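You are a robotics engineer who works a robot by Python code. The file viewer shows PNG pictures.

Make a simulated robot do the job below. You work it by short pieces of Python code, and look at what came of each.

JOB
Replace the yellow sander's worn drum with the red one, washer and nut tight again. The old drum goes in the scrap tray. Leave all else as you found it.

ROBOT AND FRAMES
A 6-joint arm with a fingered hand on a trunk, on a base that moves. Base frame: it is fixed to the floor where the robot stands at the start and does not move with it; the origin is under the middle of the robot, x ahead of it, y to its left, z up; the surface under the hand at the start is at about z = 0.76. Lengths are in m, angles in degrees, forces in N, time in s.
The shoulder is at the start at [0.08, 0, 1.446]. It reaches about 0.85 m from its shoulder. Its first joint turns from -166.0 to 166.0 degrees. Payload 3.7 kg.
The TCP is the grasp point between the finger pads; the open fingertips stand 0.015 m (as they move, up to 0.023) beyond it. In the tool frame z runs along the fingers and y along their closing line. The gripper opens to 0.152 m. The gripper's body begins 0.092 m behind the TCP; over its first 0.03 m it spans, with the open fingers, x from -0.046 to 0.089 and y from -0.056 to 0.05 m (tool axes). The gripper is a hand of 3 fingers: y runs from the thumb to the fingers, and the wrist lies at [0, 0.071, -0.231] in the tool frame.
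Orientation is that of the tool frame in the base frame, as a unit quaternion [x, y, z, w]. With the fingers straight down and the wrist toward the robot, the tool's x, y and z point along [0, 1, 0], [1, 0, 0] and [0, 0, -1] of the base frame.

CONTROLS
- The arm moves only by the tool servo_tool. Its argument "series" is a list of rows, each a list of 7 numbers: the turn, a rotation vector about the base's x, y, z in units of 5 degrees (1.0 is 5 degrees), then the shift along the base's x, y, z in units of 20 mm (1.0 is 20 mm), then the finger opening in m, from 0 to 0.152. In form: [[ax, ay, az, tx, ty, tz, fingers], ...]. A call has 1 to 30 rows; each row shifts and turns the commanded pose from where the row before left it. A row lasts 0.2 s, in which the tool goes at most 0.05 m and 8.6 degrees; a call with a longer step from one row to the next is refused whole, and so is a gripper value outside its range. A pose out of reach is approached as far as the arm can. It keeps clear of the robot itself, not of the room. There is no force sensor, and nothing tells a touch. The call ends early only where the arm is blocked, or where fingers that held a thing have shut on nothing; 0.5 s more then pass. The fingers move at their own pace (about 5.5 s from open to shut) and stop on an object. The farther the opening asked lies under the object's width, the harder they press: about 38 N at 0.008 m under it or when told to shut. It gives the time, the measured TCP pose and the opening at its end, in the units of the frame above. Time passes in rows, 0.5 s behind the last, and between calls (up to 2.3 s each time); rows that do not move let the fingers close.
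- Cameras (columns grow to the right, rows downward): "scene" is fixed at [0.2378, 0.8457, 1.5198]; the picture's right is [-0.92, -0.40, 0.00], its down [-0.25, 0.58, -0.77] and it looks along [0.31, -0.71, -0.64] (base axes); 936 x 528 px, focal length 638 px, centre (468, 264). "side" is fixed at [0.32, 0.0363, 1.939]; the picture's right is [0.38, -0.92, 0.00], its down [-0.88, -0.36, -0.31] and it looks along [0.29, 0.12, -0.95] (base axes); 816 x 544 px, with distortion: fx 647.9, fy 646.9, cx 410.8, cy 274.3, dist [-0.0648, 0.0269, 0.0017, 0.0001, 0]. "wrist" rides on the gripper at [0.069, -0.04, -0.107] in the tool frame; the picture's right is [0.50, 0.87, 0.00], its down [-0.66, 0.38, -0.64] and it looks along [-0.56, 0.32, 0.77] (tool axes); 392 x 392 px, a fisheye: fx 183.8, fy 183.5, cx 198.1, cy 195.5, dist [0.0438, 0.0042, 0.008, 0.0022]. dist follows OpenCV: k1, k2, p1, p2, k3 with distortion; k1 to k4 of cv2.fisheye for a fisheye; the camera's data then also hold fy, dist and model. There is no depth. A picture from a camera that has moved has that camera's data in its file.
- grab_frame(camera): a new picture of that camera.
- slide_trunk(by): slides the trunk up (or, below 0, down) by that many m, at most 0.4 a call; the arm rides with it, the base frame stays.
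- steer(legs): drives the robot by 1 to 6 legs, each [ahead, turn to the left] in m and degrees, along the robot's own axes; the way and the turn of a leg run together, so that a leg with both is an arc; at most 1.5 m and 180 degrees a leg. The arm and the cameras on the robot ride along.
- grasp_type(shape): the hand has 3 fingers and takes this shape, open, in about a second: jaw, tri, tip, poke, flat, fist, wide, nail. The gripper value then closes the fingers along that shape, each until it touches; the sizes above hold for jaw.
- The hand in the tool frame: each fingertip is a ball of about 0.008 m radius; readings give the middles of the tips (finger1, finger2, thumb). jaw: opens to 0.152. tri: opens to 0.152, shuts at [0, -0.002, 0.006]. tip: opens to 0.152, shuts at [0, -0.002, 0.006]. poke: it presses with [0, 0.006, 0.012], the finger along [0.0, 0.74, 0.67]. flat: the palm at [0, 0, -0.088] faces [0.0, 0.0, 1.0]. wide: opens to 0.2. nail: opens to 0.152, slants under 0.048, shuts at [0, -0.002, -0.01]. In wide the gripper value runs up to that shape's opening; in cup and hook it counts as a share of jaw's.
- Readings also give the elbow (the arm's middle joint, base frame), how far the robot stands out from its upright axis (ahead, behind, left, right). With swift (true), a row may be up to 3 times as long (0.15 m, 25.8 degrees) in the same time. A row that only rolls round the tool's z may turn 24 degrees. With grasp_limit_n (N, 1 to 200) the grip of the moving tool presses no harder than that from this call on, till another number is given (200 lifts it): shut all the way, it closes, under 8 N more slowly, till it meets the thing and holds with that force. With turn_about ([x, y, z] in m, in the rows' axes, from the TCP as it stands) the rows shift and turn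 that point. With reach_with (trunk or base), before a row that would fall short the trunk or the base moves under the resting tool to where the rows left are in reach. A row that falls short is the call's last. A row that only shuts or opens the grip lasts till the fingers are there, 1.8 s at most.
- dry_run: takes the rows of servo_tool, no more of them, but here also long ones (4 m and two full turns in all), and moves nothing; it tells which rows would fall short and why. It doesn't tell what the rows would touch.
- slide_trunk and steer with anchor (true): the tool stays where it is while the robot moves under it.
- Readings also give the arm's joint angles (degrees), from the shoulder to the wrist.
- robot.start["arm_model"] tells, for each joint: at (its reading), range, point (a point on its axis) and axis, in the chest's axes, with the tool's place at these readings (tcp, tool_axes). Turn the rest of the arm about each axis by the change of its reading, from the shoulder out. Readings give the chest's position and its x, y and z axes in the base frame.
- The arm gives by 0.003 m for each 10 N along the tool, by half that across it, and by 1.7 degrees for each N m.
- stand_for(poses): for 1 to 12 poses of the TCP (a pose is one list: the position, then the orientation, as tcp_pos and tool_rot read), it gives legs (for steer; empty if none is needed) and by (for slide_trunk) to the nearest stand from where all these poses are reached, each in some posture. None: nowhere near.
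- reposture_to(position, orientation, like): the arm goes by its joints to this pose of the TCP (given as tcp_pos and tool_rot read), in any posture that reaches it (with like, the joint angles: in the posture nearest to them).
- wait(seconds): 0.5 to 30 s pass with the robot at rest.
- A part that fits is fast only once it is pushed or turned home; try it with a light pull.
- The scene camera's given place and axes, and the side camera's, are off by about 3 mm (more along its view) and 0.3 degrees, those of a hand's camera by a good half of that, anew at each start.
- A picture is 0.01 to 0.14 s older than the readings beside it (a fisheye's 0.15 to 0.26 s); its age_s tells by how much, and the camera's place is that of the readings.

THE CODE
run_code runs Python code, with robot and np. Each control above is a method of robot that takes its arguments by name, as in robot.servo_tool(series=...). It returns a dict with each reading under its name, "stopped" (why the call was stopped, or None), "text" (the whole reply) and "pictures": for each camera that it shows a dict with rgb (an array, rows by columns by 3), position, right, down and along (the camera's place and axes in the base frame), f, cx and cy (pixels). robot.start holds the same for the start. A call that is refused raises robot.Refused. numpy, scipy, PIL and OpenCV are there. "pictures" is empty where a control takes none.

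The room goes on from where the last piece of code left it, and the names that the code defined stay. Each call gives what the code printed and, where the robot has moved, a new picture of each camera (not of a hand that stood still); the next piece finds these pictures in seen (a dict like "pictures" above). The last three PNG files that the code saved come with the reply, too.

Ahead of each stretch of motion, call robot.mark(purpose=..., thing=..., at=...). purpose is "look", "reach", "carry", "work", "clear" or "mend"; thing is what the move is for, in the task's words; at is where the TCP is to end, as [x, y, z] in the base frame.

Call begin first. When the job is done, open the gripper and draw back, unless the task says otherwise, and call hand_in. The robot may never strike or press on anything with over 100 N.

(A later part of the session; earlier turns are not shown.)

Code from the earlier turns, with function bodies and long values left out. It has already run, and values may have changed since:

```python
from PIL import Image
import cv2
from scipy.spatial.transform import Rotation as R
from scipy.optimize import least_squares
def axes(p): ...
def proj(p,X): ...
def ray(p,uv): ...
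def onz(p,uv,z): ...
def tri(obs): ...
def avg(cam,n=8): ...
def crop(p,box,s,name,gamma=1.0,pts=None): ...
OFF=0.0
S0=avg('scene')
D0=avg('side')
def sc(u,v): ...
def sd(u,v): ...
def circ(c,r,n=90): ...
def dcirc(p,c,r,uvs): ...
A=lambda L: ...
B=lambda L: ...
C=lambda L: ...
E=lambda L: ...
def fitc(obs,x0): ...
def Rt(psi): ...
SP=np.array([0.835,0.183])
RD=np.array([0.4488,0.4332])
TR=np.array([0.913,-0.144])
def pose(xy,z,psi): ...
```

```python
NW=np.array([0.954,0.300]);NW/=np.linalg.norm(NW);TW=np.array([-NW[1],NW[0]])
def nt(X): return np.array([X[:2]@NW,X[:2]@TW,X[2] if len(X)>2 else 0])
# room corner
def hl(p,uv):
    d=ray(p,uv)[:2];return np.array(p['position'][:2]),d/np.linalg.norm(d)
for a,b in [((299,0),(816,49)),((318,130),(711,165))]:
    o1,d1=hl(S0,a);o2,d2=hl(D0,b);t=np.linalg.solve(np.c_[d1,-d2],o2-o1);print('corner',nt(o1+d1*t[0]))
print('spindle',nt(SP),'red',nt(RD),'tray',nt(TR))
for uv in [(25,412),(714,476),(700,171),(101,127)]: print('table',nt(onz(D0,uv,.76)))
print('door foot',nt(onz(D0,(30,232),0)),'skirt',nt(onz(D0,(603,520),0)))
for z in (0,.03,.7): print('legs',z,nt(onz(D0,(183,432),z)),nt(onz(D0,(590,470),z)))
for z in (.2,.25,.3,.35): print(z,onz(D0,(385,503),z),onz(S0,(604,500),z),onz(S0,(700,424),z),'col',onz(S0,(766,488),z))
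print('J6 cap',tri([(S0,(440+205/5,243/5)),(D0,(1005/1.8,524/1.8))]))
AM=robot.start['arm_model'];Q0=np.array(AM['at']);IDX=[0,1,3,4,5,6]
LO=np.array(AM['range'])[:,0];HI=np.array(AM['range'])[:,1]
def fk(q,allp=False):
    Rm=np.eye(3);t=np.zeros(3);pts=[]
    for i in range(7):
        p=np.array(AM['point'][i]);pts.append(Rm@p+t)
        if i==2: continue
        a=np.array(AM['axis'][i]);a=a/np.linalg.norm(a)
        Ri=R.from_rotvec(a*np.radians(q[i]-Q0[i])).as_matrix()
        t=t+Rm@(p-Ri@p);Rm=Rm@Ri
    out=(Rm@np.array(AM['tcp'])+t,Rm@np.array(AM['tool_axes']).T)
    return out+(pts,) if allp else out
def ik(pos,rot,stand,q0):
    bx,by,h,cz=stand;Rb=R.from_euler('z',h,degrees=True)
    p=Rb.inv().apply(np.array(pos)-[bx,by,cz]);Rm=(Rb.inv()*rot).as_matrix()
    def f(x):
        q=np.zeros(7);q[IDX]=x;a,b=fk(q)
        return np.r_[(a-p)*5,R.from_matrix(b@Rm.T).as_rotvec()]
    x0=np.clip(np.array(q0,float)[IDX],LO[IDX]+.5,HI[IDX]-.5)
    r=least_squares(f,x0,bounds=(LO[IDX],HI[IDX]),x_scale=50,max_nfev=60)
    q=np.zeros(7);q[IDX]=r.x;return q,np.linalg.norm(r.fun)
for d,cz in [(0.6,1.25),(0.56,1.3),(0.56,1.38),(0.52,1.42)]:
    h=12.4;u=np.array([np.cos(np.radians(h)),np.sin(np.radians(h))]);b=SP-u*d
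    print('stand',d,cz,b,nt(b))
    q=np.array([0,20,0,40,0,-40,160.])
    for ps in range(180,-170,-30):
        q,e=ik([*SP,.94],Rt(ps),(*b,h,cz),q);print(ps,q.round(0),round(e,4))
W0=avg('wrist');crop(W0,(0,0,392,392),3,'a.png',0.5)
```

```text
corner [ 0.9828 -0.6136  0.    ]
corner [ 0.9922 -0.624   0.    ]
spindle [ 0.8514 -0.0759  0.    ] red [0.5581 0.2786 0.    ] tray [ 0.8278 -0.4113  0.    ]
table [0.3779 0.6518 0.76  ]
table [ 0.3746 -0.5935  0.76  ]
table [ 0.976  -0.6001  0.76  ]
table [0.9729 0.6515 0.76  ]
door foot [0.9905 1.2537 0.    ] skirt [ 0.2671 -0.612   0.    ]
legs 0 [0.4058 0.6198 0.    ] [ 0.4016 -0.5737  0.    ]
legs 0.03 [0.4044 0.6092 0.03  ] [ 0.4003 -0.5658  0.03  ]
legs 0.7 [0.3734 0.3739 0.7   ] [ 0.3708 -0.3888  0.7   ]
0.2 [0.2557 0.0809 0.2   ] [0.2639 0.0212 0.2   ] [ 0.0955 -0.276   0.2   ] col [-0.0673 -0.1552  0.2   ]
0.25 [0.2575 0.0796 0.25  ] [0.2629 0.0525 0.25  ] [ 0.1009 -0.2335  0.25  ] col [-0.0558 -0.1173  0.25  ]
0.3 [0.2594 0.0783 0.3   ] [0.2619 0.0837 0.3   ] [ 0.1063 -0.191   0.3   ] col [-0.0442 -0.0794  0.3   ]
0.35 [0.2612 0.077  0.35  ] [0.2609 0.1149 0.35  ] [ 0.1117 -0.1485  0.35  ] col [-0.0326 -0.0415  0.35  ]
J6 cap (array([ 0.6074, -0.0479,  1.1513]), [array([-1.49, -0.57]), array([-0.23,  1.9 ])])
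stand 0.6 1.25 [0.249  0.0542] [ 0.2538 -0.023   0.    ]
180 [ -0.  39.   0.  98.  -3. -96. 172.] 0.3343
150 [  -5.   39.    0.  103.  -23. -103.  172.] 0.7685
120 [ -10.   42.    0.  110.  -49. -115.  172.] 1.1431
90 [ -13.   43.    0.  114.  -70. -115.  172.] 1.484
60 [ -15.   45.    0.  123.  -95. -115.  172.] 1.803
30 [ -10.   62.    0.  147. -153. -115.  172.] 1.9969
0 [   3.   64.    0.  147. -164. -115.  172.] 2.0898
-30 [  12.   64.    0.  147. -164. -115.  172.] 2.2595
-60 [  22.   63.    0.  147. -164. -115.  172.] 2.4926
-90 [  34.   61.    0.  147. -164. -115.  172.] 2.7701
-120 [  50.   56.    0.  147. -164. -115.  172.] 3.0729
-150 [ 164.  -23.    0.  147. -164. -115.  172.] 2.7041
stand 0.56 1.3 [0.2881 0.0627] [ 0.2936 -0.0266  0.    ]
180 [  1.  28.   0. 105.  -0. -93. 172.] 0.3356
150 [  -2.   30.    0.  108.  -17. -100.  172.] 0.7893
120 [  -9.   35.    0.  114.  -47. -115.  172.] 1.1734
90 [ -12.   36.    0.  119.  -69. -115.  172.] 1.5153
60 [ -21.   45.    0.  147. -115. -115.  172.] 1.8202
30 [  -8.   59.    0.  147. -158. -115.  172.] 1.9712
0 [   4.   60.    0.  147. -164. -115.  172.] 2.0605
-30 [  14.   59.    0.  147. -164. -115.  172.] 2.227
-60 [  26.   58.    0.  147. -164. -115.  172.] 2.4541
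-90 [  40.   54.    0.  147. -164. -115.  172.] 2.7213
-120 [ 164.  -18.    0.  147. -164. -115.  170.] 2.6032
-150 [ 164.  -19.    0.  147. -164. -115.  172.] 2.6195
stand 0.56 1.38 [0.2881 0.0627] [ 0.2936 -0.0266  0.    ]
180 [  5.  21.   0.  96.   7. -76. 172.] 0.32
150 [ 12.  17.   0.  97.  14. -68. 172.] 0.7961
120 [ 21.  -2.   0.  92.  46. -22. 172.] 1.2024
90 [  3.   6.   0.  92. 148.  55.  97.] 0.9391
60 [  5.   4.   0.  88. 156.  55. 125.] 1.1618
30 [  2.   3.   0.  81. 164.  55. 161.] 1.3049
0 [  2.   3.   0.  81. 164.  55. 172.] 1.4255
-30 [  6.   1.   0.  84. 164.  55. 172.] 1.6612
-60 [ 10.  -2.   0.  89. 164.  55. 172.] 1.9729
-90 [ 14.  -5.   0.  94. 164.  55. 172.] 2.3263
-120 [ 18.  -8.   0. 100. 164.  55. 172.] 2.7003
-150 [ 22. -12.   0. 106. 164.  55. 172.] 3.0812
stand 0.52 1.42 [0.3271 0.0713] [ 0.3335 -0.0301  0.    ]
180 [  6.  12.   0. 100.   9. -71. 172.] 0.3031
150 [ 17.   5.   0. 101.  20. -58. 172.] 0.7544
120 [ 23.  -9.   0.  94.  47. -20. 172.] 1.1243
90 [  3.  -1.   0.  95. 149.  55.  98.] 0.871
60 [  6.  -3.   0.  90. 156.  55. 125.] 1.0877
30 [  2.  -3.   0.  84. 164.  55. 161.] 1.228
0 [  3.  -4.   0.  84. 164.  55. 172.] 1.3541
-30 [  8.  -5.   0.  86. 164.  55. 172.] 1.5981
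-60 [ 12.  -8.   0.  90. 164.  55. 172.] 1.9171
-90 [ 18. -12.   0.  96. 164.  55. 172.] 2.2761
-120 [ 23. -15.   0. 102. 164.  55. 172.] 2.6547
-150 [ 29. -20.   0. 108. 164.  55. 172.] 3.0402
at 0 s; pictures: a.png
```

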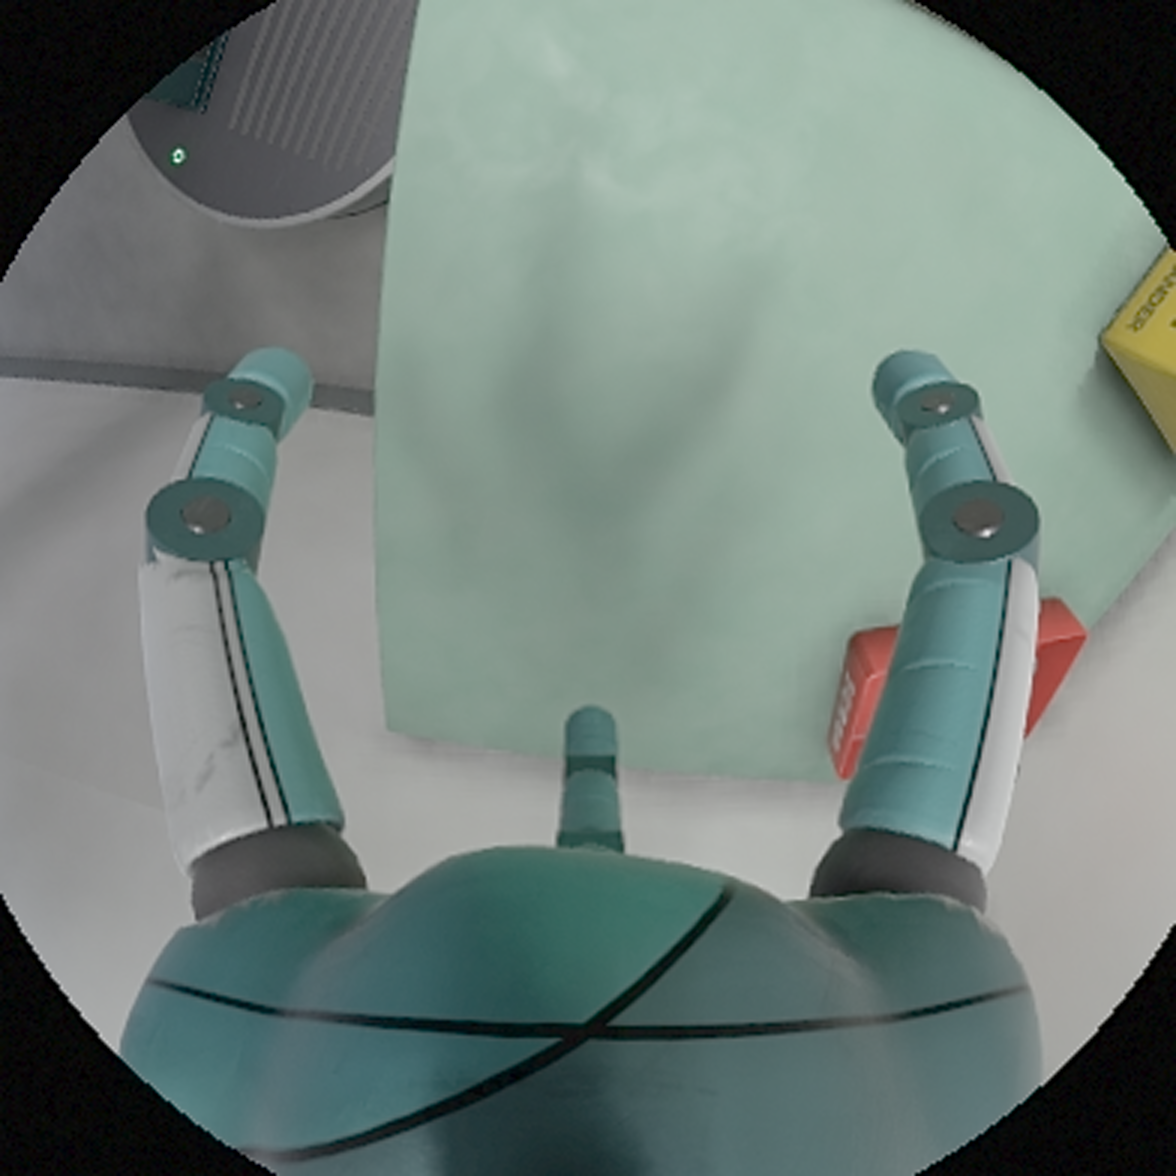

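```python
def seed(ps,h): return np.array([0,50,0,50,0,-70,-(ps-h)],float)
for d,cz in [(0.62,1.3),(0.58,1.36),(0.54,1.42),(0.52,1.446),(0.50,1.446),(0.48,1.446)]:
    h=17;u=np.array([np.cos(np.radians(h)),np.sin(np.radians(h))]);b=SP-u*d
    print('stand',d,cz,b,nt(b))
    for ps in range(-165,170,30):
        q,e=ik([*SP,.945],Rt(ps+h),(*b,h,cz),seed(ps+h,h));print(ps,q.round(0),round(e,4))
```

```text
stand 0.62 1.3 [0.2421 0.0017] [ 0.2315 -0.071   0.    ]
-165 [  2.  38.   0.  87.  11. -87. 166.] 0.0
-135 [  6.  41.   0.  81.  30. -93. 139.] 0.0
-105 [   7.   47.    0.   68.   41. -105.  112.] 0.0
-75 [   7.   57.    0.   47.   41. -115.   83.] 0.0224
-45 [   5.   76.    0.    4.   26. -111.   43.] 0.0
-15 [   2.   77.    0.    2.   10. -115.   15.] 0.0612
15 [  -2.   77.    0.    2.  -10. -115.  -15.] 0.0612
45 [  -5.   76.    0.    4.  -26. -111.  -43.] 0.0
75 [  -7.   57.    0.   47.  -41. -115.  -83.] 0.0224
105 [  -7.   47.    0.   68.  -41. -105. -112.] 0.0
135 [  -6.   41.    0.   81.  -30.  -93. -139.] 0.0
165 [  -2.   38.    0.   87.  -11.  -87. -166.] 0.0
stand 0.58 1.36 [0.2803 0.0134] [ 0.2715 -0.0713  0.    ]
-165 [  2.  28.   0.  93.  11. -82. 165.] 0.0
-135 [  6.  31.   0.  87.  30. -90. 136.] 0.0
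-105 [   8.   37.    0.   76.   41. -103.  110.] 0.0
-75 [   7.   44.    0.   60.   41. -115.   83.] 0.0283
-45 [   5.   71.    0.    2.   25. -107.   40.] 0.0696
-15 [   2.   71.    0.    2.    9. -113.   14.] 0.0201
15 [  -2.   71.    0.    2.   -9. -113.  -14.] 0.0201
45 [  -5.   71.    0.    2.  -25. -107.  -40.] 0.0697
75 [  -7.   44.    0.   60.  -41. -115.  -83.] 0.0282
105 [  -8.   37.    0.   76.  -41. -103. -110.] 0.0
135 [  -6.   31.    0.   87.  -30.  -90. -136.] 0.0
165 [  -2.   28.    0.   93.  -11.  -82. -165.] 0.0
stand 0.54 1.42 [0.3186 0.0251] [ 0.3115 -0.0716  0.    ]
-165 [  3.  18.   0.  95.  12. -75. 163.] 0.0
-135 [  7.  21.   0.  90.  31. -85. 132.] 0.0
-105 [  9.  27.   0.  80.  40. -99. 106.] 0.0
-75 [   8.   34.    0.   68.   40. -114.   80.] 0.0
-45 [   6.   52.    0.   28.   27. -115.   44.] 0.1141
-15 [   2.   64.    0.    2.    9. -109.   13.] 0.0694
15 [  -2.   64.    0.    2.   -9. -109.  -13.] 0.0694
45 [  -5.   52.    0.   28.  -27. -115.  -44.] 0.1142
75 [  -8.   34.    0.   68.  -40. -114.  -80.] 0.0
105 [  -9.   27.    0.   80.  -40.  -99. -106.] 0.0
135 [  -7.   21.    0.   90.  -31.  -85. -132.] 0.0
165 [  -3.   18.    0.   95.  -12.  -75. -163.] 0.0
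stand 0.52 1.446 [0.3377 0.031 ] [ 0.3315 -0.0718  0.    ]
-165 [  3.  13.   0.  96.  12. -71. 162.] 0.0
-135 [  7.  17.   0.  91.  31. -82. 130.] 0.0
-105 [  9.  23.   0.  81.  40. -97. 104.] 0.0
-75 [   8.   30.    0.   70.   40. -112.   78.] 0.0
-45 [   6.   46.    0.   35.   27. -115.   44.] 0.1208
-15 [   2.   61.    0.    2.    9. -106.   12.] 0.0901
15 [  -2.   61.    0.    2.   -9. -106.  -12.] 0.0901
45 [  -6.   46.    0.   35.  -27. -115.  -44.] 0.1208
75 [  -8.   30.    0.   70.  -40. -112.  -78.] 0.0
105 [  -9.   23.    0.   81.  -40.  -97. -104.] 0.0
135 [  -7.   17.    0.   91.  -31.  -82. -130.] 0.0
165 [  -3.   13.    0.   96.  -12.  -71. -162.] 0.0
stand 0.5 1.446 [0.3568 0.0368] [ 0.3515 -0.0719  0.    ]
-165 [  3.  10.   0. 100.  12. -72. 162.] 0.0
-135 [  8.  14.   0.  96.  31. -83. 131.] 0.0
-105 [ 10.  19.   0.  87.  40. -99. 105.] 0.0
-75 [   9.   26.    0.   76.   40. -115.   79.] 0.0
-45 [   6.   47.    0.   32.   27. -115.   44.] 0.1867
-15 [   2.   61.    0.    2.    9. -108.   12.] 0.1465
15 [  -2.   61.    0.    2.   -9. -108.  -12.] 0.1465
45 [  -6.   47.    0.   32.  -27. -115.  -44.] 0.1867
75 [  -9.   26.    0.   76.  -40. -115.  -79.] 0.0
105 [ -10.   19.    0.   87.  -40.  -99. -105.] 0.0
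135 [  -8.   14.    0.   96.  -31.  -83. -131.] 0.0
165 [  -3.   10.    0.  100.  -12.  -72. -162.] 0.0
stand 0.48 1.446 [0.376  0.0427] [ 0.3715 -0.0721  0.    ]
-165 [  3.   7.   0. 105.  12. -73. 162.] 0.0
-135 [  8.  10.   0. 100.  31. -85. 131.] 0.0
-105 [  10.   16.    0.   92.   41. -101.  105.] 0.0
-75 [   9.   22.    0.   82.   41. -115.   81.] 0.032
-45 [   6.   48.    0.   27.   26. -115.   43.] 0.2498
-15 [   2.   60.    0.    2.    8. -110.   12.] 0.2024
15 [  -2.   60.    0.    2.   -8. -110.  -12.] 0.2024
45 [  -6.   48.    0.   27.  -26. -115.  -43.] 0.2498
75 [  -9.   22.    0.   82.  -41. -115.  -81.] 0.0318
105 [ -10.   16.    0.   92.  -41. -101. -105.] 0.0
135 [  -8.   10.    0.  100.  -31.  -85. -131.] 0.0
165 [  -3.    7.    0.  105.  -12.  -73. -162.] 0.0
at 0 s; pictures: none, as the robot has not moved
```

```python
def rng(pos,stand):
    sh=np.array(stand[:2])+0.08*np.array([np.cos(np.radians(stand[2])),np.sin(np.radians(stand[2]))])
    az=np.degrees(np.arctan2(pos[1]-sh[1],pos[0]-sh[0]));ok=[]
    for ps in np.arange(round((az-180)/4)*4,az+1,4):
        s=seed(ps,az);s[0]=-(az-stand[2]);s[1]=25;s[3]=75;s[4]=25
        q,e=ik(pos,Rt(ps),stand,s)
        if e<1e-3 and q[3]>25: ok.append((ps,q.round(0)))
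    return (ok[0],ok[-1],len(ok)) if ok else None
for bx in (0.31,0.32,0.33,0.34):
    for cz in (1.446,):
        st=(bx,0,0,cz);print(st)
        for n,p in [('nut',[*SP,.946]),('above',[*SP,1.02]),('drum',[*SP,.91]),('tray',[0.89,-0.15,.815]),('red',[*RD,.812]),('board',[.6,.22,.777])]:
            print('  ',n,rng(p,st))
```

```text
(0.31, 0, 0, 1.446)
   nut ((np.float64(-148.0), array([-21.,  20.,   0.,  86.,   8., -67., 168.])), (np.float64(-16.0), array([ -18.,   51.,    0.,   28.,   23., -113.,   36.])), 34)
   above ((np.float64(-148.0), array([-21.,  24.,   0.,  97.,   7., -81., 170.])), (np.float64(-60.0), array([ -14.,   38.,    0.,   71.,   43., -115.,   91.])), 23)
   drum ((np.float64(-148.0), array([-21.,  20.,   0.,  79.,   8., -59., 167.])), (np.float64(-40.0), array([ -15.,   47.,    0.,   30.,   32., -100.,   54.])), 28)
   tray ((np.float64(-192.0), array([ 17.,  37.,   0.,  26.,   9., -23., 168.])), (np.float64(-192.0), array([ 17.,  37.,   0.,  26.,   9., -23., 168.])), 1)
   red ((np.float64(-92.0), array([-81.,  14.,   0.,  66.,   7., -40., 170.])), (np.float64(-4.0), array([-73.,  36.,   0.,  28.,  40., -78.,  63.])), 23)
   board ((np.float64(-128.0), array([-45.,  -8.,   0.,  84.,   8., -37., 168.])), (np.float64(44.0), array([ -46.,   19.,    0.,   50.,    1., -109.,    2.])), 44)
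(0.32, 0, 0, 1.446)
   nut ((np.float64(-148.0), array([-21.,  19.,   0.,  88.,   7., -68., 169.])), (np.float64(-32.0), array([ -16.,   42.,    0.,   47.,   32., -114.,   55.])), 30)
   above ((np.float64(-148.0), array([-21.,  22.,   0.,  99.,   7., -82., 171.])), (np.float64(-64.0), array([ -14.,   35.,    0.,   76.,   43., -114.,   96.])), 22)
   drum ((np.float64(-148.0), array([-21.,  18.,   0.,  82.,   8., -60., 168.])), (np.float64(-28.0), array([ -17.,   48.,    0.,   27.,   28., -104.,   45.])), 31)
   tray ((np.float64(-192.0), array([ 18.,  33.,   0.,  35.,   8., -28., 168.])), (np.float64(-168.0), array([ 21.,  37.,   0.,  25.,  39., -34., 119.])), 7)
   red ((np.float64(-92.0), array([-83.,  14.,   0.,  67.,   5., -40., 172.])), (np.float64(0.0), array([-75.,  37.,   0.,  25.,  39., -78.,  61.])), 24)
   board ((np.float64(-128.0), array([-46.,  -9.,   0.,  85.,   6., -37., 171.])), (np.float64(48.0), array([ -48.,   17.,    0.,   53.,   -0., -110.,   -0.])), 45)
(0.33, 0, 0, 1.446)
   nut ((np.float64(-148.0), array([-22.,  17.,   0.,  91.,   7., -68., 169.])), (np.float64(-40.0), array([ -16.,   37.,    0.,   56.,   36., -114.,   65.])), 28)
   above ((np.float64(-148.0), array([-22.,  21.,   0., 102.,   7., -83., 171.])), (np.float64(-64.0), array([ -15.,   33.,    0.,   80.,   44., -115.,   97.])), 22)
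   drum ((np.float64(-148.0), array([-22.,  16.,   0.,  84.,   8., -61., 168.])), (np.float64(-16.0), array([ -18.,   48.,    0.,   28.,   22., -108.,   35.])), 34)
   tray ((np.float64(-192.0), array([ 18.,  29.,   0.,  41.,   8., -31., 169.])), (np.float64(-160.0), array([ 23.,  36.,   0.,  29.,  42., -41., 111.])), 9)
   red ((np.float64(-88.0), array([-83.,  13.,   0.,  67.,   8., -41., 167.])), (np.float64(0.0), array([-76.,  36.,   0.,  28.,  39., -79.,  63.])), 23)
   board ((np.float64(-124.0), array([-47., -10.,   0.,  86.,  10., -37., 165.])), (np.float64(48.0), array([ -49.,   16.,    0.,   55.,    1., -111.,    1.])), 44)
(0.34, 0, 0, 1.446)
   nut ((np.float64(-148.0), array([-22.,  15.,   0.,  93.,   7., -69., 170.])), (np.float64(-44.0), array([ -16.,   34.,    0.,   62.,   37., -114.,   70.])), 27)
   above ((np.float64(-148.0), array([-22.,  19.,   0., 104.,   6., -84., 172.])), (np.float64(-68.0), array([ -15.,   31.,    0.,   84.,   44., -113.,  102.])), 21)
   drum ((np.float64(-148.0), array([-22.,  15.,   0.,  86.,   7., -62., 169.])), (np.float64(4.0), array([ -21.,   48.,    0.,   26.,   12., -112.,   18.])), 39)
   tray ((np.float64(-192.0), array([ 19.,  26.,   0.,  46.,   8., -33., 168.])), (np.float64(-148.0), array([ 25.,  37.,   0.,  27.,  45., -49.,  97.])), 12)
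   red ((np.float64(-88.0), array([-85.,  13.,   0.,  67.,   7., -41., 169.])), (np.float64(4.0), array([-77.,  37.,   0.,  26.,  39., -79.,  60.])), 24)
   board ((np.float64(-124.0), array([-49., -11.,   0.,  87.,   8., -37., 168.])), (np.float64(48.0), array([ -50.,   14.,    0.,   57.,    1., -111.,    2.])), 44)
at 0 s; pictures: none, as the robot has not moved
```

```python
robot.mark(purpose='reach',thing='nut',at=[0.851,-0.079,0.921])
r=robot.steer(legs=[[0.32,0]]);print(r['text'])
```

```text
clock: 8.2
tcp_pos: [0.7994, -0.0811, 0.9227]
tool_rot: [0.708, 0.707, -0.001, 0.0]
opening: 0.1518
shape: jaw
fingertips: [[0.0725, 0.0417, 0.0068], [-0.0727, 0.0423, 0.0069], [-0.0003, -0.0843, 0.0058]]
joint angles: [8.8, 49.7, 0.0, 25.9, -6.2, -115.2, -9.4]
elbow: [0.627, -0.0454, 1.2524]
trunk travel left (down, up): [-0.807, 0.033]
robot x, y, heading: [0.2692, 0.0008, -0.1]
stands out: [0.658, 0.268, 0.304, 0.304]
chest position: [0.2701, -0.0005, 1.4463]
chest axes: [[1.0, -0.0009, -0.0016], [0.0009, 1.0, 0.0], [0.0016, 0.0, 1.0]]
stopped in leg 1: the robot was blocked; the commanded pose is now the measured one
at 8 s; pictures: scene, wrist, side
```

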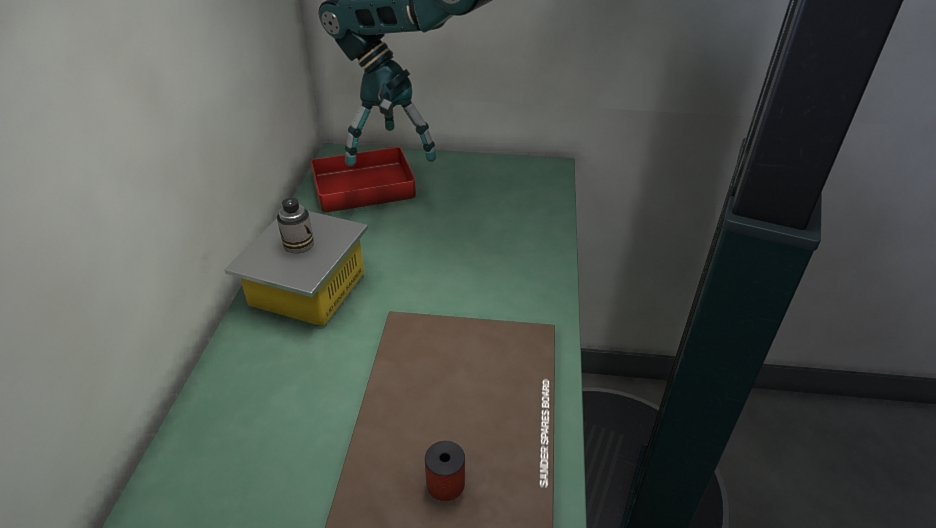

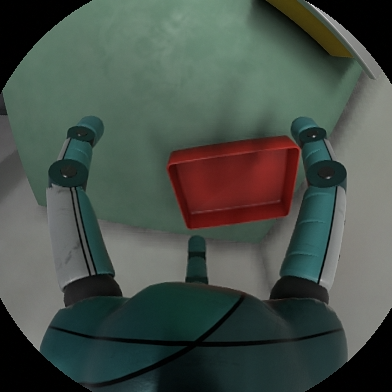

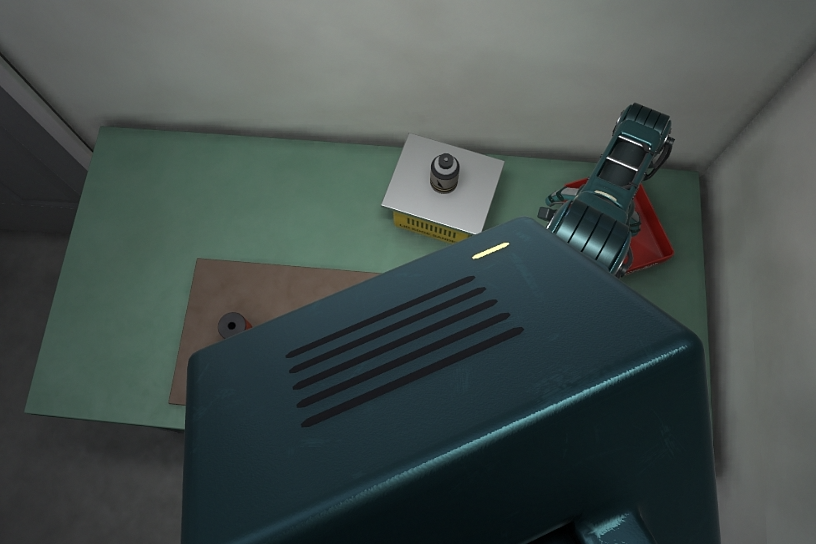

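```python
S1=avg('scene',4);D1=avg('side',4)
for nm,a,b,box in [('scene sander',S0,S1,(220,190,370,330)),('scene red',S0,S1,(410,430,480,510)),('side sander',D0,D1,(380,130,500,215))]:
    g=lambda p:np.float32(p['rgb'][box[1]:box[3],box[0]:box[2]].mean(2))
    print(nm,cv2.phaseCorrelate(g(a),g(b)))
for cz in (1.42,1.40,1.38,1.36,1.33,1.30):
    st=(0.27,0,0,cz);print(st)
    for n,p in [('nut',[*SP,.946]),('above',[*SP,1.02]),('drum',[*SP,.91]),('tray',[0.89,-0.15,.815])]:
        print('  ',n,rng(p,st))
```

```text
scene sander ((0.008490726604250654, -0.008944282043216845), 0.9785459517991101)
scene red ((0.009341904102591059, -0.011770563599114325), 0.994872031112512)
side sander ((-0.022063315418144214, 0.0012569587273461025), 0.9986309432983398)
(0.27, 0, 0, 1.42)
   nut ((np.float64(-152.0), array([-20.,  27.,   0.,  80.,   6., -68., 171.])), (np.float64(-44.0), array([ -14.,   55.,    0.,   26.,   34., -102.,   59.])), 28)
   above ((np.float64(-148.0), array([-19.,  31.,   0.,  90.,   8., -82., 169.])), (np.float64(-56.0), array([ -13.,   48.,    0.,   57.,   41., -114.,   84.])), 24)
   drum ((np.float64(-152.0), array([-20.,  27.,   0.,  73.,   6., -60., 170.])), (np.float64(-60.0), array([-13.,  51.,   0.,  27.,  38., -91.,  69.])), 24)
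   tray None
(0.27, 0, 0, 1.4)
   nut ((np.float64(-152.0), array([-20.,  28.,   0.,  83.,   6., -71., 172.])), (np.float64(-36.0), array([ -15.,   57.,    0.,   26.,   32., -108.,   54.])), 30)
   above ((np.float64(-148.0), array([-19.,  33.,   0.,  92.,   8., -85., 169.])), (np.float64(-64.0), array([ -13.,   47.,    0.,   64.,   43., -114.,   94.])), 22)
   drum ((np.float64(-152.0), array([-20.,  27.,   0.,  77.,   6., -64., 171.])), (np.float64(-52.0), array([-14.,  52.,   0.,  28.,  36., -98.,  65.])), 26)
   tray None
(0.27, 0, 0, 1.38)
   nut ((np.float64(-152.0), array([-19.,  29.,   0.,  86.,   6., -75., 172.])), (np.float64(-28.0), array([ -15.,   59.,    0.,   27.,   29., -114.,   48.])), 32)
   above ((np.float64(-148.0), array([-19.,  34.,   0.,  94.,   8., -89., 170.])), (np.float64(-68.0), array([ -13.,   47.,    0.,   68.,   44., -115.,  100.])), 21)
   drum ((np.float64(-152.0), array([-20.,  27.,   0.,  80.,   6., -68., 171.])), (np.float64(-44.0), array([ -14.,   54.,    0.,   28.,   34., -104.,   60.])), 28)
   tray ((np.float64(-188.0), array([ 17.,  39.,   0.,  38.,   9., -38., 166.])), (np.float64(-164.0), array([ 20.,  45.,   0.,  27.,  34., -43., 125.])), 7)
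(0.27, 0, 0, 1.36)
   nut ((np.float64(-148.0), array([-19.,  30.,   0.,  88.,   9., -79., 168.])), (np.float64(-52.0), array([ -14.,   49.,    0.,   52.,   40., -114.,   78.])), 25)
   above ((np.float64(-148.0), array([-19.,  36.,   0.,  95.,   8., -92., 170.])), (np.float64(-72.0), array([ -13.,   47.,    0.,   72.,   45., -115.,  106.])), 20)
   drum ((np.float64(-152.0), array([-20.,  28.,   0.,  84.,   6., -72., 172.])), (np.float64(-36.0), array([ -15.,   56.,    0.,   29.,   32., -110.,   55.])), 30)
   tray ((np.float64(-188.0), array([ 17.,  37.,   0.,  46.,   8., -44., 168.])), (np.float64(-148.0), array([ 21.,  47.,   0.,  26.,  40., -54., 108.])), 11)
(0.27, 0, 0, 1.33)
   nut ((np.float64(-148.0), array([-19.,  32.,   0.,  91.,   8., -85., 169.])), (np.float64(-60.0), array([ -13.,   48.,    0.,   61.,   43., -115.,   90.])), 23)
   above ((np.float64(-148.0), array([-19.,  39.,   0.,  97.,   8., -97., 171.])), (np.float64(-80.0), array([ -13.,   48.,    0.,   78.,   45., -115.,  116.])), 18)
   drum ((np.float64(-148.0), array([-19.,  30.,   0.,  87.,   9., -78., 168.])), (np.float64(-48.0), array([ -14.,   50.,    0.,   48.,   38., -114.,   73.])), 26)
   tray ((np.float64(-188.0), array([ 17.,  36.,   0.,  56.,   7., -52., 169.])), (np.float64(-132.0), array([ 22.,  51.,   0.,  25.,  41., -67.,  96.])), 15)
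(0.27, 0, 0, 1.3)
   nut ((np.float64(-148.0), array([-19.,  35.,   0.,  94.,   8., -90., 170.])), (np.float64(-72.0), array([ -13.,   46.,    0.,   71.,   44., -113.,  105.])), 20)
   above ((np.float64(-148.0), array([ -19.,   42.,    0.,   98.,    9., -101.,  172.])), (np.float64(-88.0), array([ -13.,   49.,    0.,   82.,   44., -115.,  126.])), 16)
   drum ((np.float64(-148.0), array([-19.,  32.,   0.,  91.,   8., -83., 169.])), (np.float64(-60.0), array([ -13.,   47.,    0.,   60.,   42., -114.,   89.])), 23)
   tray ((np.float64(-188.0), array([ 17.,  35.,   0.,  63.,   6., -59., 170.])), (np.float64(-120.0), array([ 23.,  54.,   0.,  26.,  41., -78.,  89.])), 18)
at 8 s; pictures: none, as the robot has not moved
```

```python
from scipy.interpolate import PchipInterpolator
CMD={'p':np.array(r['tcp_pos'],float),'R':R.from_quat(r['tool_rot']),'psi':0.0,'g':0.152}
CMD['R']=Rt(0)
LOG=[]
def psi_of(q):
    M=R.from_quat(q).as_matrix();return np.degrees(np.arctan2(M[1,1],M[0,1]))
def mkrows(way,ease=True):
    # way: list of (row index, x,y,z, psi, opening); smooth through them
    T=[0]+[w[0] for w in way];V=[[*CMD['p'],CMD['psi'],CMD['g']]]+[list(w[1:]) for w in way]
    V=np.array(V,float);n=T[-1];t=np.arange(n+1)
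    if ease:
        f=PchipInterpolator([-1]+T+[n+1],np.vstack([V[0],V,V[-1]]));X=f(t)
    else: X=np.array([np.interp(t,T,V[:,k]) for k in range(5)]).T
    X[:,4]=np.interp(t,T,V[:,4])
    d=np.diff(X,axis=0)
    rows=[[0,0,float(a[3]/5),*map(float,a[:3]/0.02),float(np.clip(g,0,.152))] for a,g in zip(d,X[1:,4])]
    return rows,X
def show(r):
    tp=np.array(r['tcp_pos']);Rm=R.from_quat(r['tool_rot']);z=Rm.as_matrix()[:,2]
    print('t',r['clock'],'tcp',tp,'err',((tp-CMD['p'])*1000).round(1),'psi %.1f (cmd %.1f)'%(psi_of(r['tool_rot']),CMD['psi']),'tilt',np.degrees(z[:2]).round(2),'open',r['opening'],'stopped',r['stopped'])
    print('   tips',r['fingertips'],'q',r['joint angles'],'chest',r['chest position'])
def go(way,ease=True,**kw):
    global r
    rows,X=mkrows(way,ease)
    r=robot.servo_tool(series=rows,**kw)
    CMD['p']=X[-1,:3].copy();CMD['psi']=X[-1,3];CMD['g']=X[-1,4]
    show(r)
    if r['stopped']: print(r['text'])
    LOG.append((CMD['p'].copy(),CMD['psi'],{k:v for k,v in r.items() if k!='pictures'}))
    return r
def check(way,cz=None,step=2):
    rows,X=mkrows(way);q=np.array(r['joint angles']);c=r['chest position']
    for i in range(0,len(X),step):
        q,e=ik(X[i,:3],Rt(X[i,3]),(0.27,0,0,cz or c[2]),q);print(i,X[i].round(3),q.round(0),round(e,3))
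    print('max step',np.abs(np.array(rows)[:,2]).max()*5,np.linalg.norm(np.array(rows)[:,3:6],axis=1).max()*.02)
    print(robot.dry_run(series=rows)['text'])
way=[(12,0.815,-0.01,0.99,-73,0.09),(20,0.832,0.14,1.055,-132,0.05),(26,0.835,0.183,1.06,-146,0.05)]
check(way)
```

```text
0 [ 0.799 -0.081  0.923  0.     0.152] [   9.   50.    0.   25.   -6. -115.   -9.] 0.004
2 [ 0.8   -0.078  0.926 -3.543  0.142] [   9.   51.    0.   24.   -4. -115.   -6.] 0.009
4 [  0.802  -0.071   0.934 -12.961   0.131] [   9.   53.    0.   21.    2. -115.    4.] 0.023
6 [  0.805  -0.06    0.946 -26.435   0.121] [  10.   54.    0.   21.   12. -115.   18.] 0.048
8 [  0.808  -0.045   0.961 -42.145   0.111] [  10.   53.    0.   25.   22. -115.   35.] 0.085
10 [  0.812  -0.028   0.976 -58.273   0.1  ] [  10.   47.    0.   41.   32. -115.   57.] 0.112
12 [  0.815  -0.01    0.99  -73.      0.09 ] [   9.   36.    0.   66.   40. -115.   79.] 0.046
14 [  0.819   0.02    1.007 -88.47    0.08 ] [   6.   33.    0.   77.   43. -110.   98.] 0.0
16 [   0.824    0.064    1.028 -105.751    0.07 ] [   0.   31.    0.   86.   39. -101.  119.] 0.0
18 [   0.829    0.109    1.046 -121.406    0.06 ] [ -6.  30.   0.  91.  31. -94. 137.] 0.0
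20 [   0.832    0.14     1.055 -132.       0.05 ] [-11.  31.   0.  92.  23. -89. 150.] 0.0
22 [   0.833    0.16     1.058 -138.705    0.05 ] [-15.  31.   0.  92.  17. -87. 158.] 0.0
24 [   0.835    0.176    1.059 -143.908    0.05 ] [-17.  32.   0.  91.  12. -85. 164.] 0.0
26 [   0.835    0.183    1.06  -146.       0.05 ] [-19.  32.   0.  91.  10. -84. 167.] 0.0
max step 8.651686976714458 0.025283254673513236
would fall short: row 4, 6, 7, 8, 9, 10, 11, 12, 13, 14, 15 (row 4: joint 5 at its end (1 is at the shoulder); short by 0.008 m and 5.0 degrees; another posture of the arm reaches the last pose; with reach_with the robot looks for a place from which the rows are in reach)
fingertips at the last pose, as now bent (base frame): [[0.84, 0.098, 1.054], [0.759, 0.22, 1.054], [0.904, 0.229, 1.054]]
at 8 s; pictures: scene, wrist, side
```

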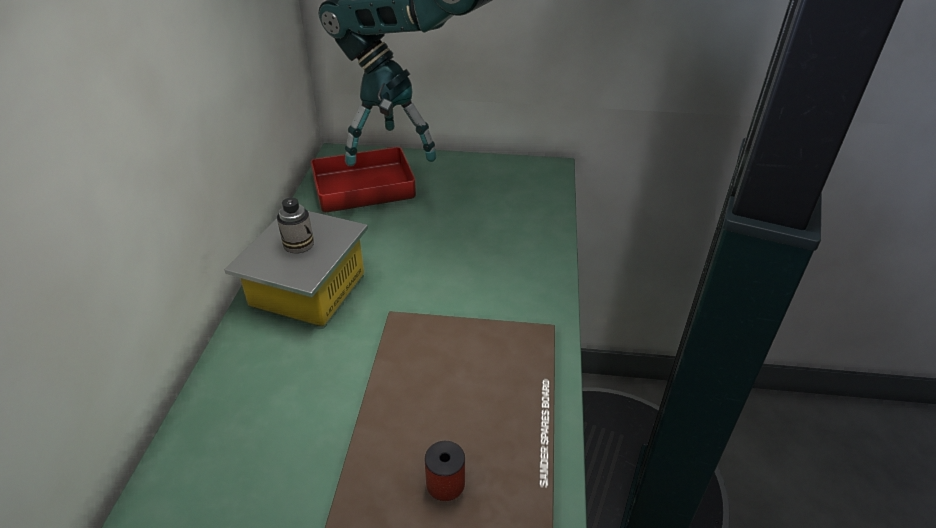

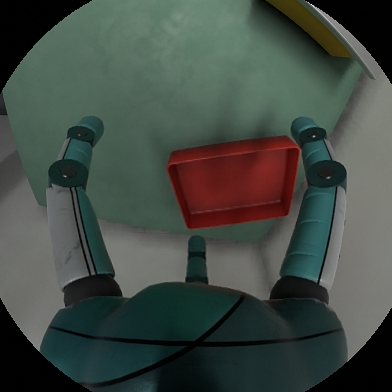

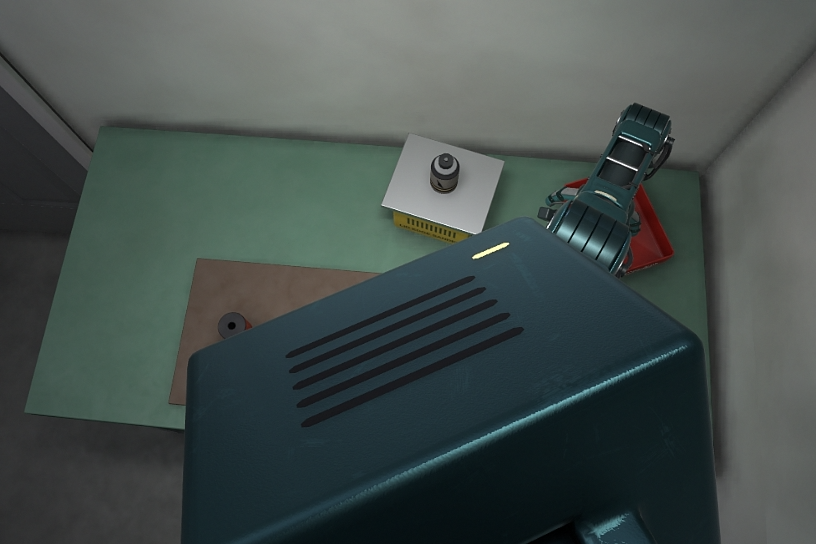

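```python
way=[(9,0.825,-0.05,0.925,-58,0.105),(14,0.83,0.0,0.98,-96,0.08),(21,0.834,0.13,1.05,-134,0.05),(27,0.835,0.183,1.055,-146,0.05)]
check(way)
```

```text
0 [ 0.799 -0.081  0.923  0.     0.152] [   9.   50.    0.   25.   -6. -115.   -9.] 0.004
2 [ 0.802 -0.079  0.923 -4.89   0.142] [   9.   51.    0.   23.   -3. -114.   -5.] 0.0
4 [  0.809  -0.073   0.923 -17.244   0.131] [  10.   55.    0.   14.    5. -108.    7.] 0.008
6 [  0.816  -0.065   0.924 -33.59    0.121] [  11.   55.    0.   14.   15. -106.   22.] 0.01
8 [  0.823  -0.055   0.924 -50.457   0.11 ] [ 12.  60.   0.   3.  24. -95.  34.] 0.0
10 [  0.826  -0.043   0.929 -65.428   0.1  ] [ 12.  60.   0.   2.  31. -91.  46.] 0.043
12 [  0.828  -0.024   0.953 -81.396   0.09 ] [ 11.  62.   0.   2.  38. -87.  61.] 0.135
14 [  0.83   0.     0.98 -96.     0.08] [  9.  64.   0.   2.  41. -83.  76.] 0.235
16 [   0.831    0.034    1.004 -108.877    0.071] [  5.  66.   0.   2.  42. -78.  92.] 0.324
18 [   0.833    0.077    1.029 -120.91     0.063] [ -1.  69.   0.   2.  38. -71. 110.] 0.398
20 [   0.834    0.116    1.046 -130.555    0.054] [ -7.  71.   0.   2.  31. -66. 127.] 0.436
22 [   0.834    0.142    1.051 -136.895    0.05 ] [-12.  72.   0.   2.  25. -61. 139.] 0.443
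24 [   0.835    0.165    1.054 -142.167    0.05 ] [-15.  73.   0.   2.  19. -58. 150.] 0.437
26 [   0.835    0.181    1.055 -145.512    0.05 ] [-18.  73.   0.   2.  14. -56. 158.] 0.429
max step 8.585293857828837 0.02472286889231699
would fall short: row 4 (row 4: the arm is stretched; short by 0.004 m and 3.0 degrees; another posture of the arm reaches the last pose; with reach_with the robot looks for a place from which the rows are in reach)
fingertips at the last pose, as now bent (base frame): [[0.84, 0.098, 1.049], [0.759, 0.219, 1.049], [0.904, 0.229, 1.049]]
at 8 s; pictures: scene, wrist, side
```

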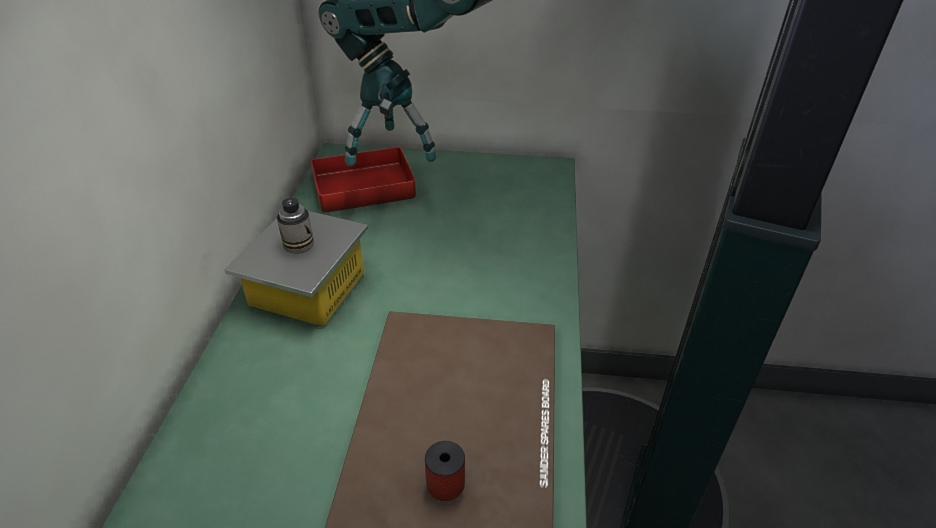

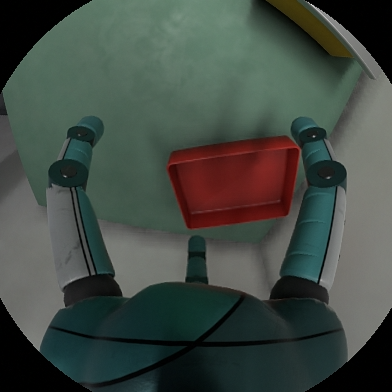

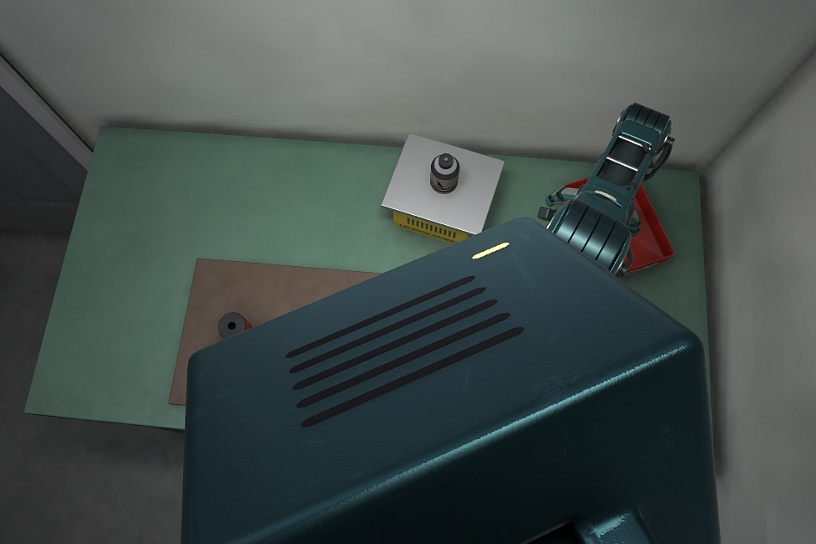

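```python
def check(way,cz=None,step=2,verbose=False):
    rows,X=mkrows(way);q=np.array(r['joint angles']);c=r['chest position'];worst=0;m4=999
    for i in list(range(0,len(X),step))+[len(X)-1]:
        q[3]=max(q[3],30)
        q,e=ik(X[i,:3],Rt(X[i,3]),(0.27,0,0,cz or c[2]),q);worst=max(worst,e);m4=min(m4,q[3])
        if verbose: print(i,X[i].round(3),q.round(0),round(e,3))
    a=np.abs(np.array(rows)[:,2]).max()*5;s=np.linalg.norm(np.array(rows)[:,3:6],axis=1).max()*.02
    print('max step',round(a,2),round(s,4),'worst',round(worst,4),'min elbow',round(m4))
    return worst<0.01 and a<8.6 and s<0.05
way=[(9,0.806,-0.055,0.921,-56,0.105),(14,0.815,0.0,0.97,-94,0.08),(21,0.831,0.13,1.05,-134,0.05),(27,0.835,0.183,1.055,-146,0.05)]
if check(way,verbose=True):
    t=robot.dry_run(series=mkrows(way)[0])['text'];print(t)
    if 'would fall short' not in t:
        robot.mark(purpose='reach',thing='nut',at=[0.835,0.183,0.995])
        go(way)
        if not r['stopped']:
            r=robot.slide_trunk(by=-0.06);CMD['p'][2]-=0.06;show(r);print(r['text'])
```

```text
0 [ 0.799 -0.081  0.923  0.     0.152] [   9.   50.    0.   25.   -6. -115.   -9.] 0.004
2 [ 0.8   -0.079  0.922 -4.679  0.142] [   9.   50.    0.   25.   -3. -115.   -5.] 0.002
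4 [  0.801  -0.075   0.922 -16.53    0.131] [  10.   50.    0.   25.    4. -115.    7.] 0.0
6 [  0.803  -0.068   0.921 -32.271   0.121] [  12.   48.    0.   30.   14. -115.   22.] 0.002
8 [  0.805  -0.06    0.921 -48.621   0.11 ] [  13.   43.    0.   39.   24. -114.   40.] 0.0
10 [  0.807  -0.048   0.924 -63.321   0.1  ] [  13.   39.    0.   48.   32. -112.   56.] 0.0
12 [  0.811  -0.027   0.945 -79.206   0.09 ] [  11.   34.    0.   62.   39. -109.   76.] 0.0
14 [  0.815   0.      0.97  -94.      0.08 ] [   9.   30.    0.   74.   41. -104.   96.] 0.0
16 [   0.82     0.035    0.996 -107.445    0.071] [  4.  28.   0.  83.  39. -98. 114.] 0.0
18 [   0.825    0.077    1.025 -120.22     0.063] [ -2.  28.   0.  90.  33. -93. 132.] 0.0
20 [   0.83     0.116    1.046 -130.439    0.054] [ -8.  29.   0.  93.  25. -90. 146.] 0.0
22 [   0.832    0.142    1.051 -136.921    0.05 ] [-12.  30.   0.  93.  19. -87. 155.] 0.0
24 [   0.834    0.165    1.054 -142.195    0.05 ] [-16.  31.   0.  92.  14. -85. 162.] 0.0
26 [   0.835    0.181    1.055 -145.518    0.05 ] [-18.  32.   0.  91.  10. -84. 166.] 0.0
27 [   0.835    0.183    1.055 -146.       0.05 ] [-19.  32.   0.  90.  10. -84. 167.] 0.0
max step 8.3 0.0258 worst 0.0044 min elbow 25
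every row is in reach
fingertips at the last pose, as now bent (base frame): [[0.84, 0.099, 1.049], [0.758, 0.22, 1.049], [0.904, 0.23, 1.049]]
t 14.1 tcp [0.8332 0.1836 1.0544] err [-1.8  0.6 -0.6] psi -145.9 (cmd -146.0) tilt [-0.2   0.11] open 0.0493 stopped None
   tips [[0.0284, 0.0157, 0.0057], [-0.0282, 0.0166, 0.0053], [0.0001, -0.0333, 0.0063]] q [-18.5, 32.1, 0.0, 90.0, 10.1, -83.5, 167.0] chest [0.2674, -0.0004, 1.4462]
t 15.4 tcp [0.8344 0.1833 0.9942] err [-0.6  0.3 -0.8] psi -145.9 (cmd -146.0) tilt [-0.2   0.11] open 0.0493 stopped None
   tips [[0.0284, 0.0157, 0.0057], [-0.0282, 0.0166, 0.0053], [0.0001, -0.0333, 0.0063]] q [-18.5, 32.2, 0.0, 90.0, 10.1, -83.4, 167.0] chest [0.2673, 0.0002, 1.3856]
clock: 15.4
tcp_pos: [0.8344, 0.1833, 0.9942]
tool_rot: [0.883, -0.469, -0.002, 0.0]
opening: 0.0493
shape: jaw
fingertips: [[0.0284, 0.0157, 0.0057], [-0.0282, 0.0166, 0.0053], [0.0001, -0.0333, 0.0063]]
joint angles: [-18.5, 32.2, 0.0, 90.0, 10.1, -83.4, 167.0]
elbow: [0.5437, 0.0667, 1.1145]
trunk travel left (down, up): [-0.747, 0.093]
robot x, y, heading: [0.2692, 0.0008, -0.1]
stands out: [0.667, 0.268, 0.304, 0.304]
chest position: [0.2673, 0.0002, 1.3856]
chest axes: [[1.0, -0.0009, -0.0001], [0.0009, 1.0, -0.0001], [0.0001, 0.0001, 1.0]]
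at 15 s; pictures: scene, wrist, side
```

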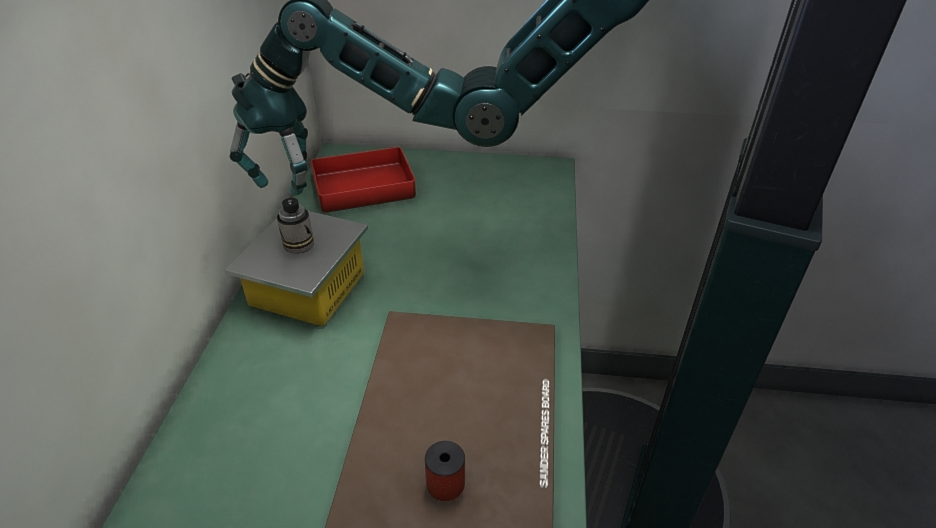

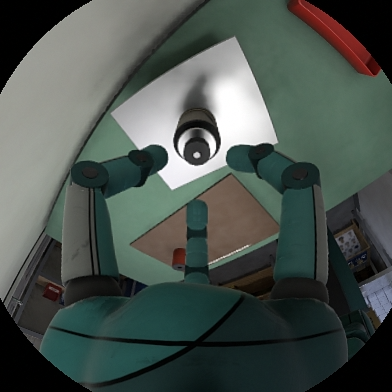

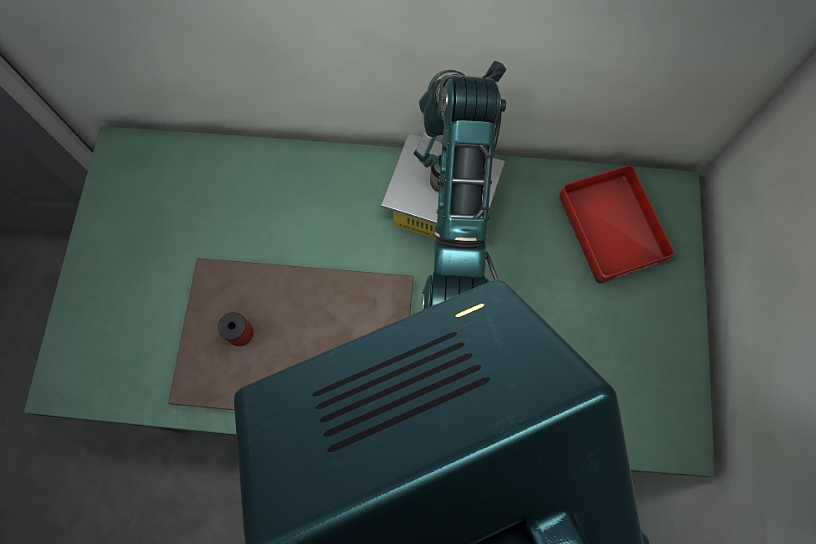

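```python
W1=avg('wrist');S2=avg('scene');r1=r
def tipsW(r): return R.from_quat(r['tool_rot']).apply(np.array(r['fingertips']))+np.array(r['tcp_pos'])
crop(W1,(165,100,230,175),14,'a.png',0.6)
ov=[(circ([*SP,.9488],.0128),(255,0,0)),(circ([*SP,.9318],.020),(0,255,0)),(circ([*SP,.9224],.025),(0,0,255)),(tipsW(r),(255,255,0))]
crop(W1,(125,95,270,235),7,'b.png',0.6,ov)
crop(S2,(225,130,335,260),8,'c.png',0.6,ov)
print({k:v for k,v in W1.items() if k!='rgb'})
Rm=R.from_quat(r['tool_rot']);print(Rm.inv().apply(W1['position']-np.array(r['tcp_pos'])),Rm.inv().apply(axes(W1)))
Rm=R.from_quat(robot.start['tool_rot']);print(Rm.inv().apply(W0['position']-np.array(robot.start['tcp_pos'])),Rm.inv().apply(axes(W0)))
```

```text
{'position': array([0.9049, 0.148 , 1.102 ]), 'right': array([-0.4397, -0.8982, -0.0022]), 'down': array([-0.686 ,  0.3343,  0.6462]), 'along': array([-0.5797,  0.2857, -0.7631]), 'f': 183.8, 'cx': 198.1, 'cy': 195.5, 'fy': 183.5, 'dist': array([0.0438, 0.0042, 0.008 , 0.0022]), 'model': 'fisheye', 'age_s': 0.226}
[ 0.0683 -0.0384 -0.1081] [[ 0.498   0.8672  0.0021]
 [-0.6634  0.3824 -0.6432]
 [-0.5586  0.3189  0.7657]]
[ 0.0651 -0.0381 -0.1093] [[ 0.4993  0.8664 -0.0004]
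 [-0.6645  0.3827 -0.6419]
 [-0.556   0.3207  0.7668]]
at 15 s; pictures: a.png, b.png, c.png
```

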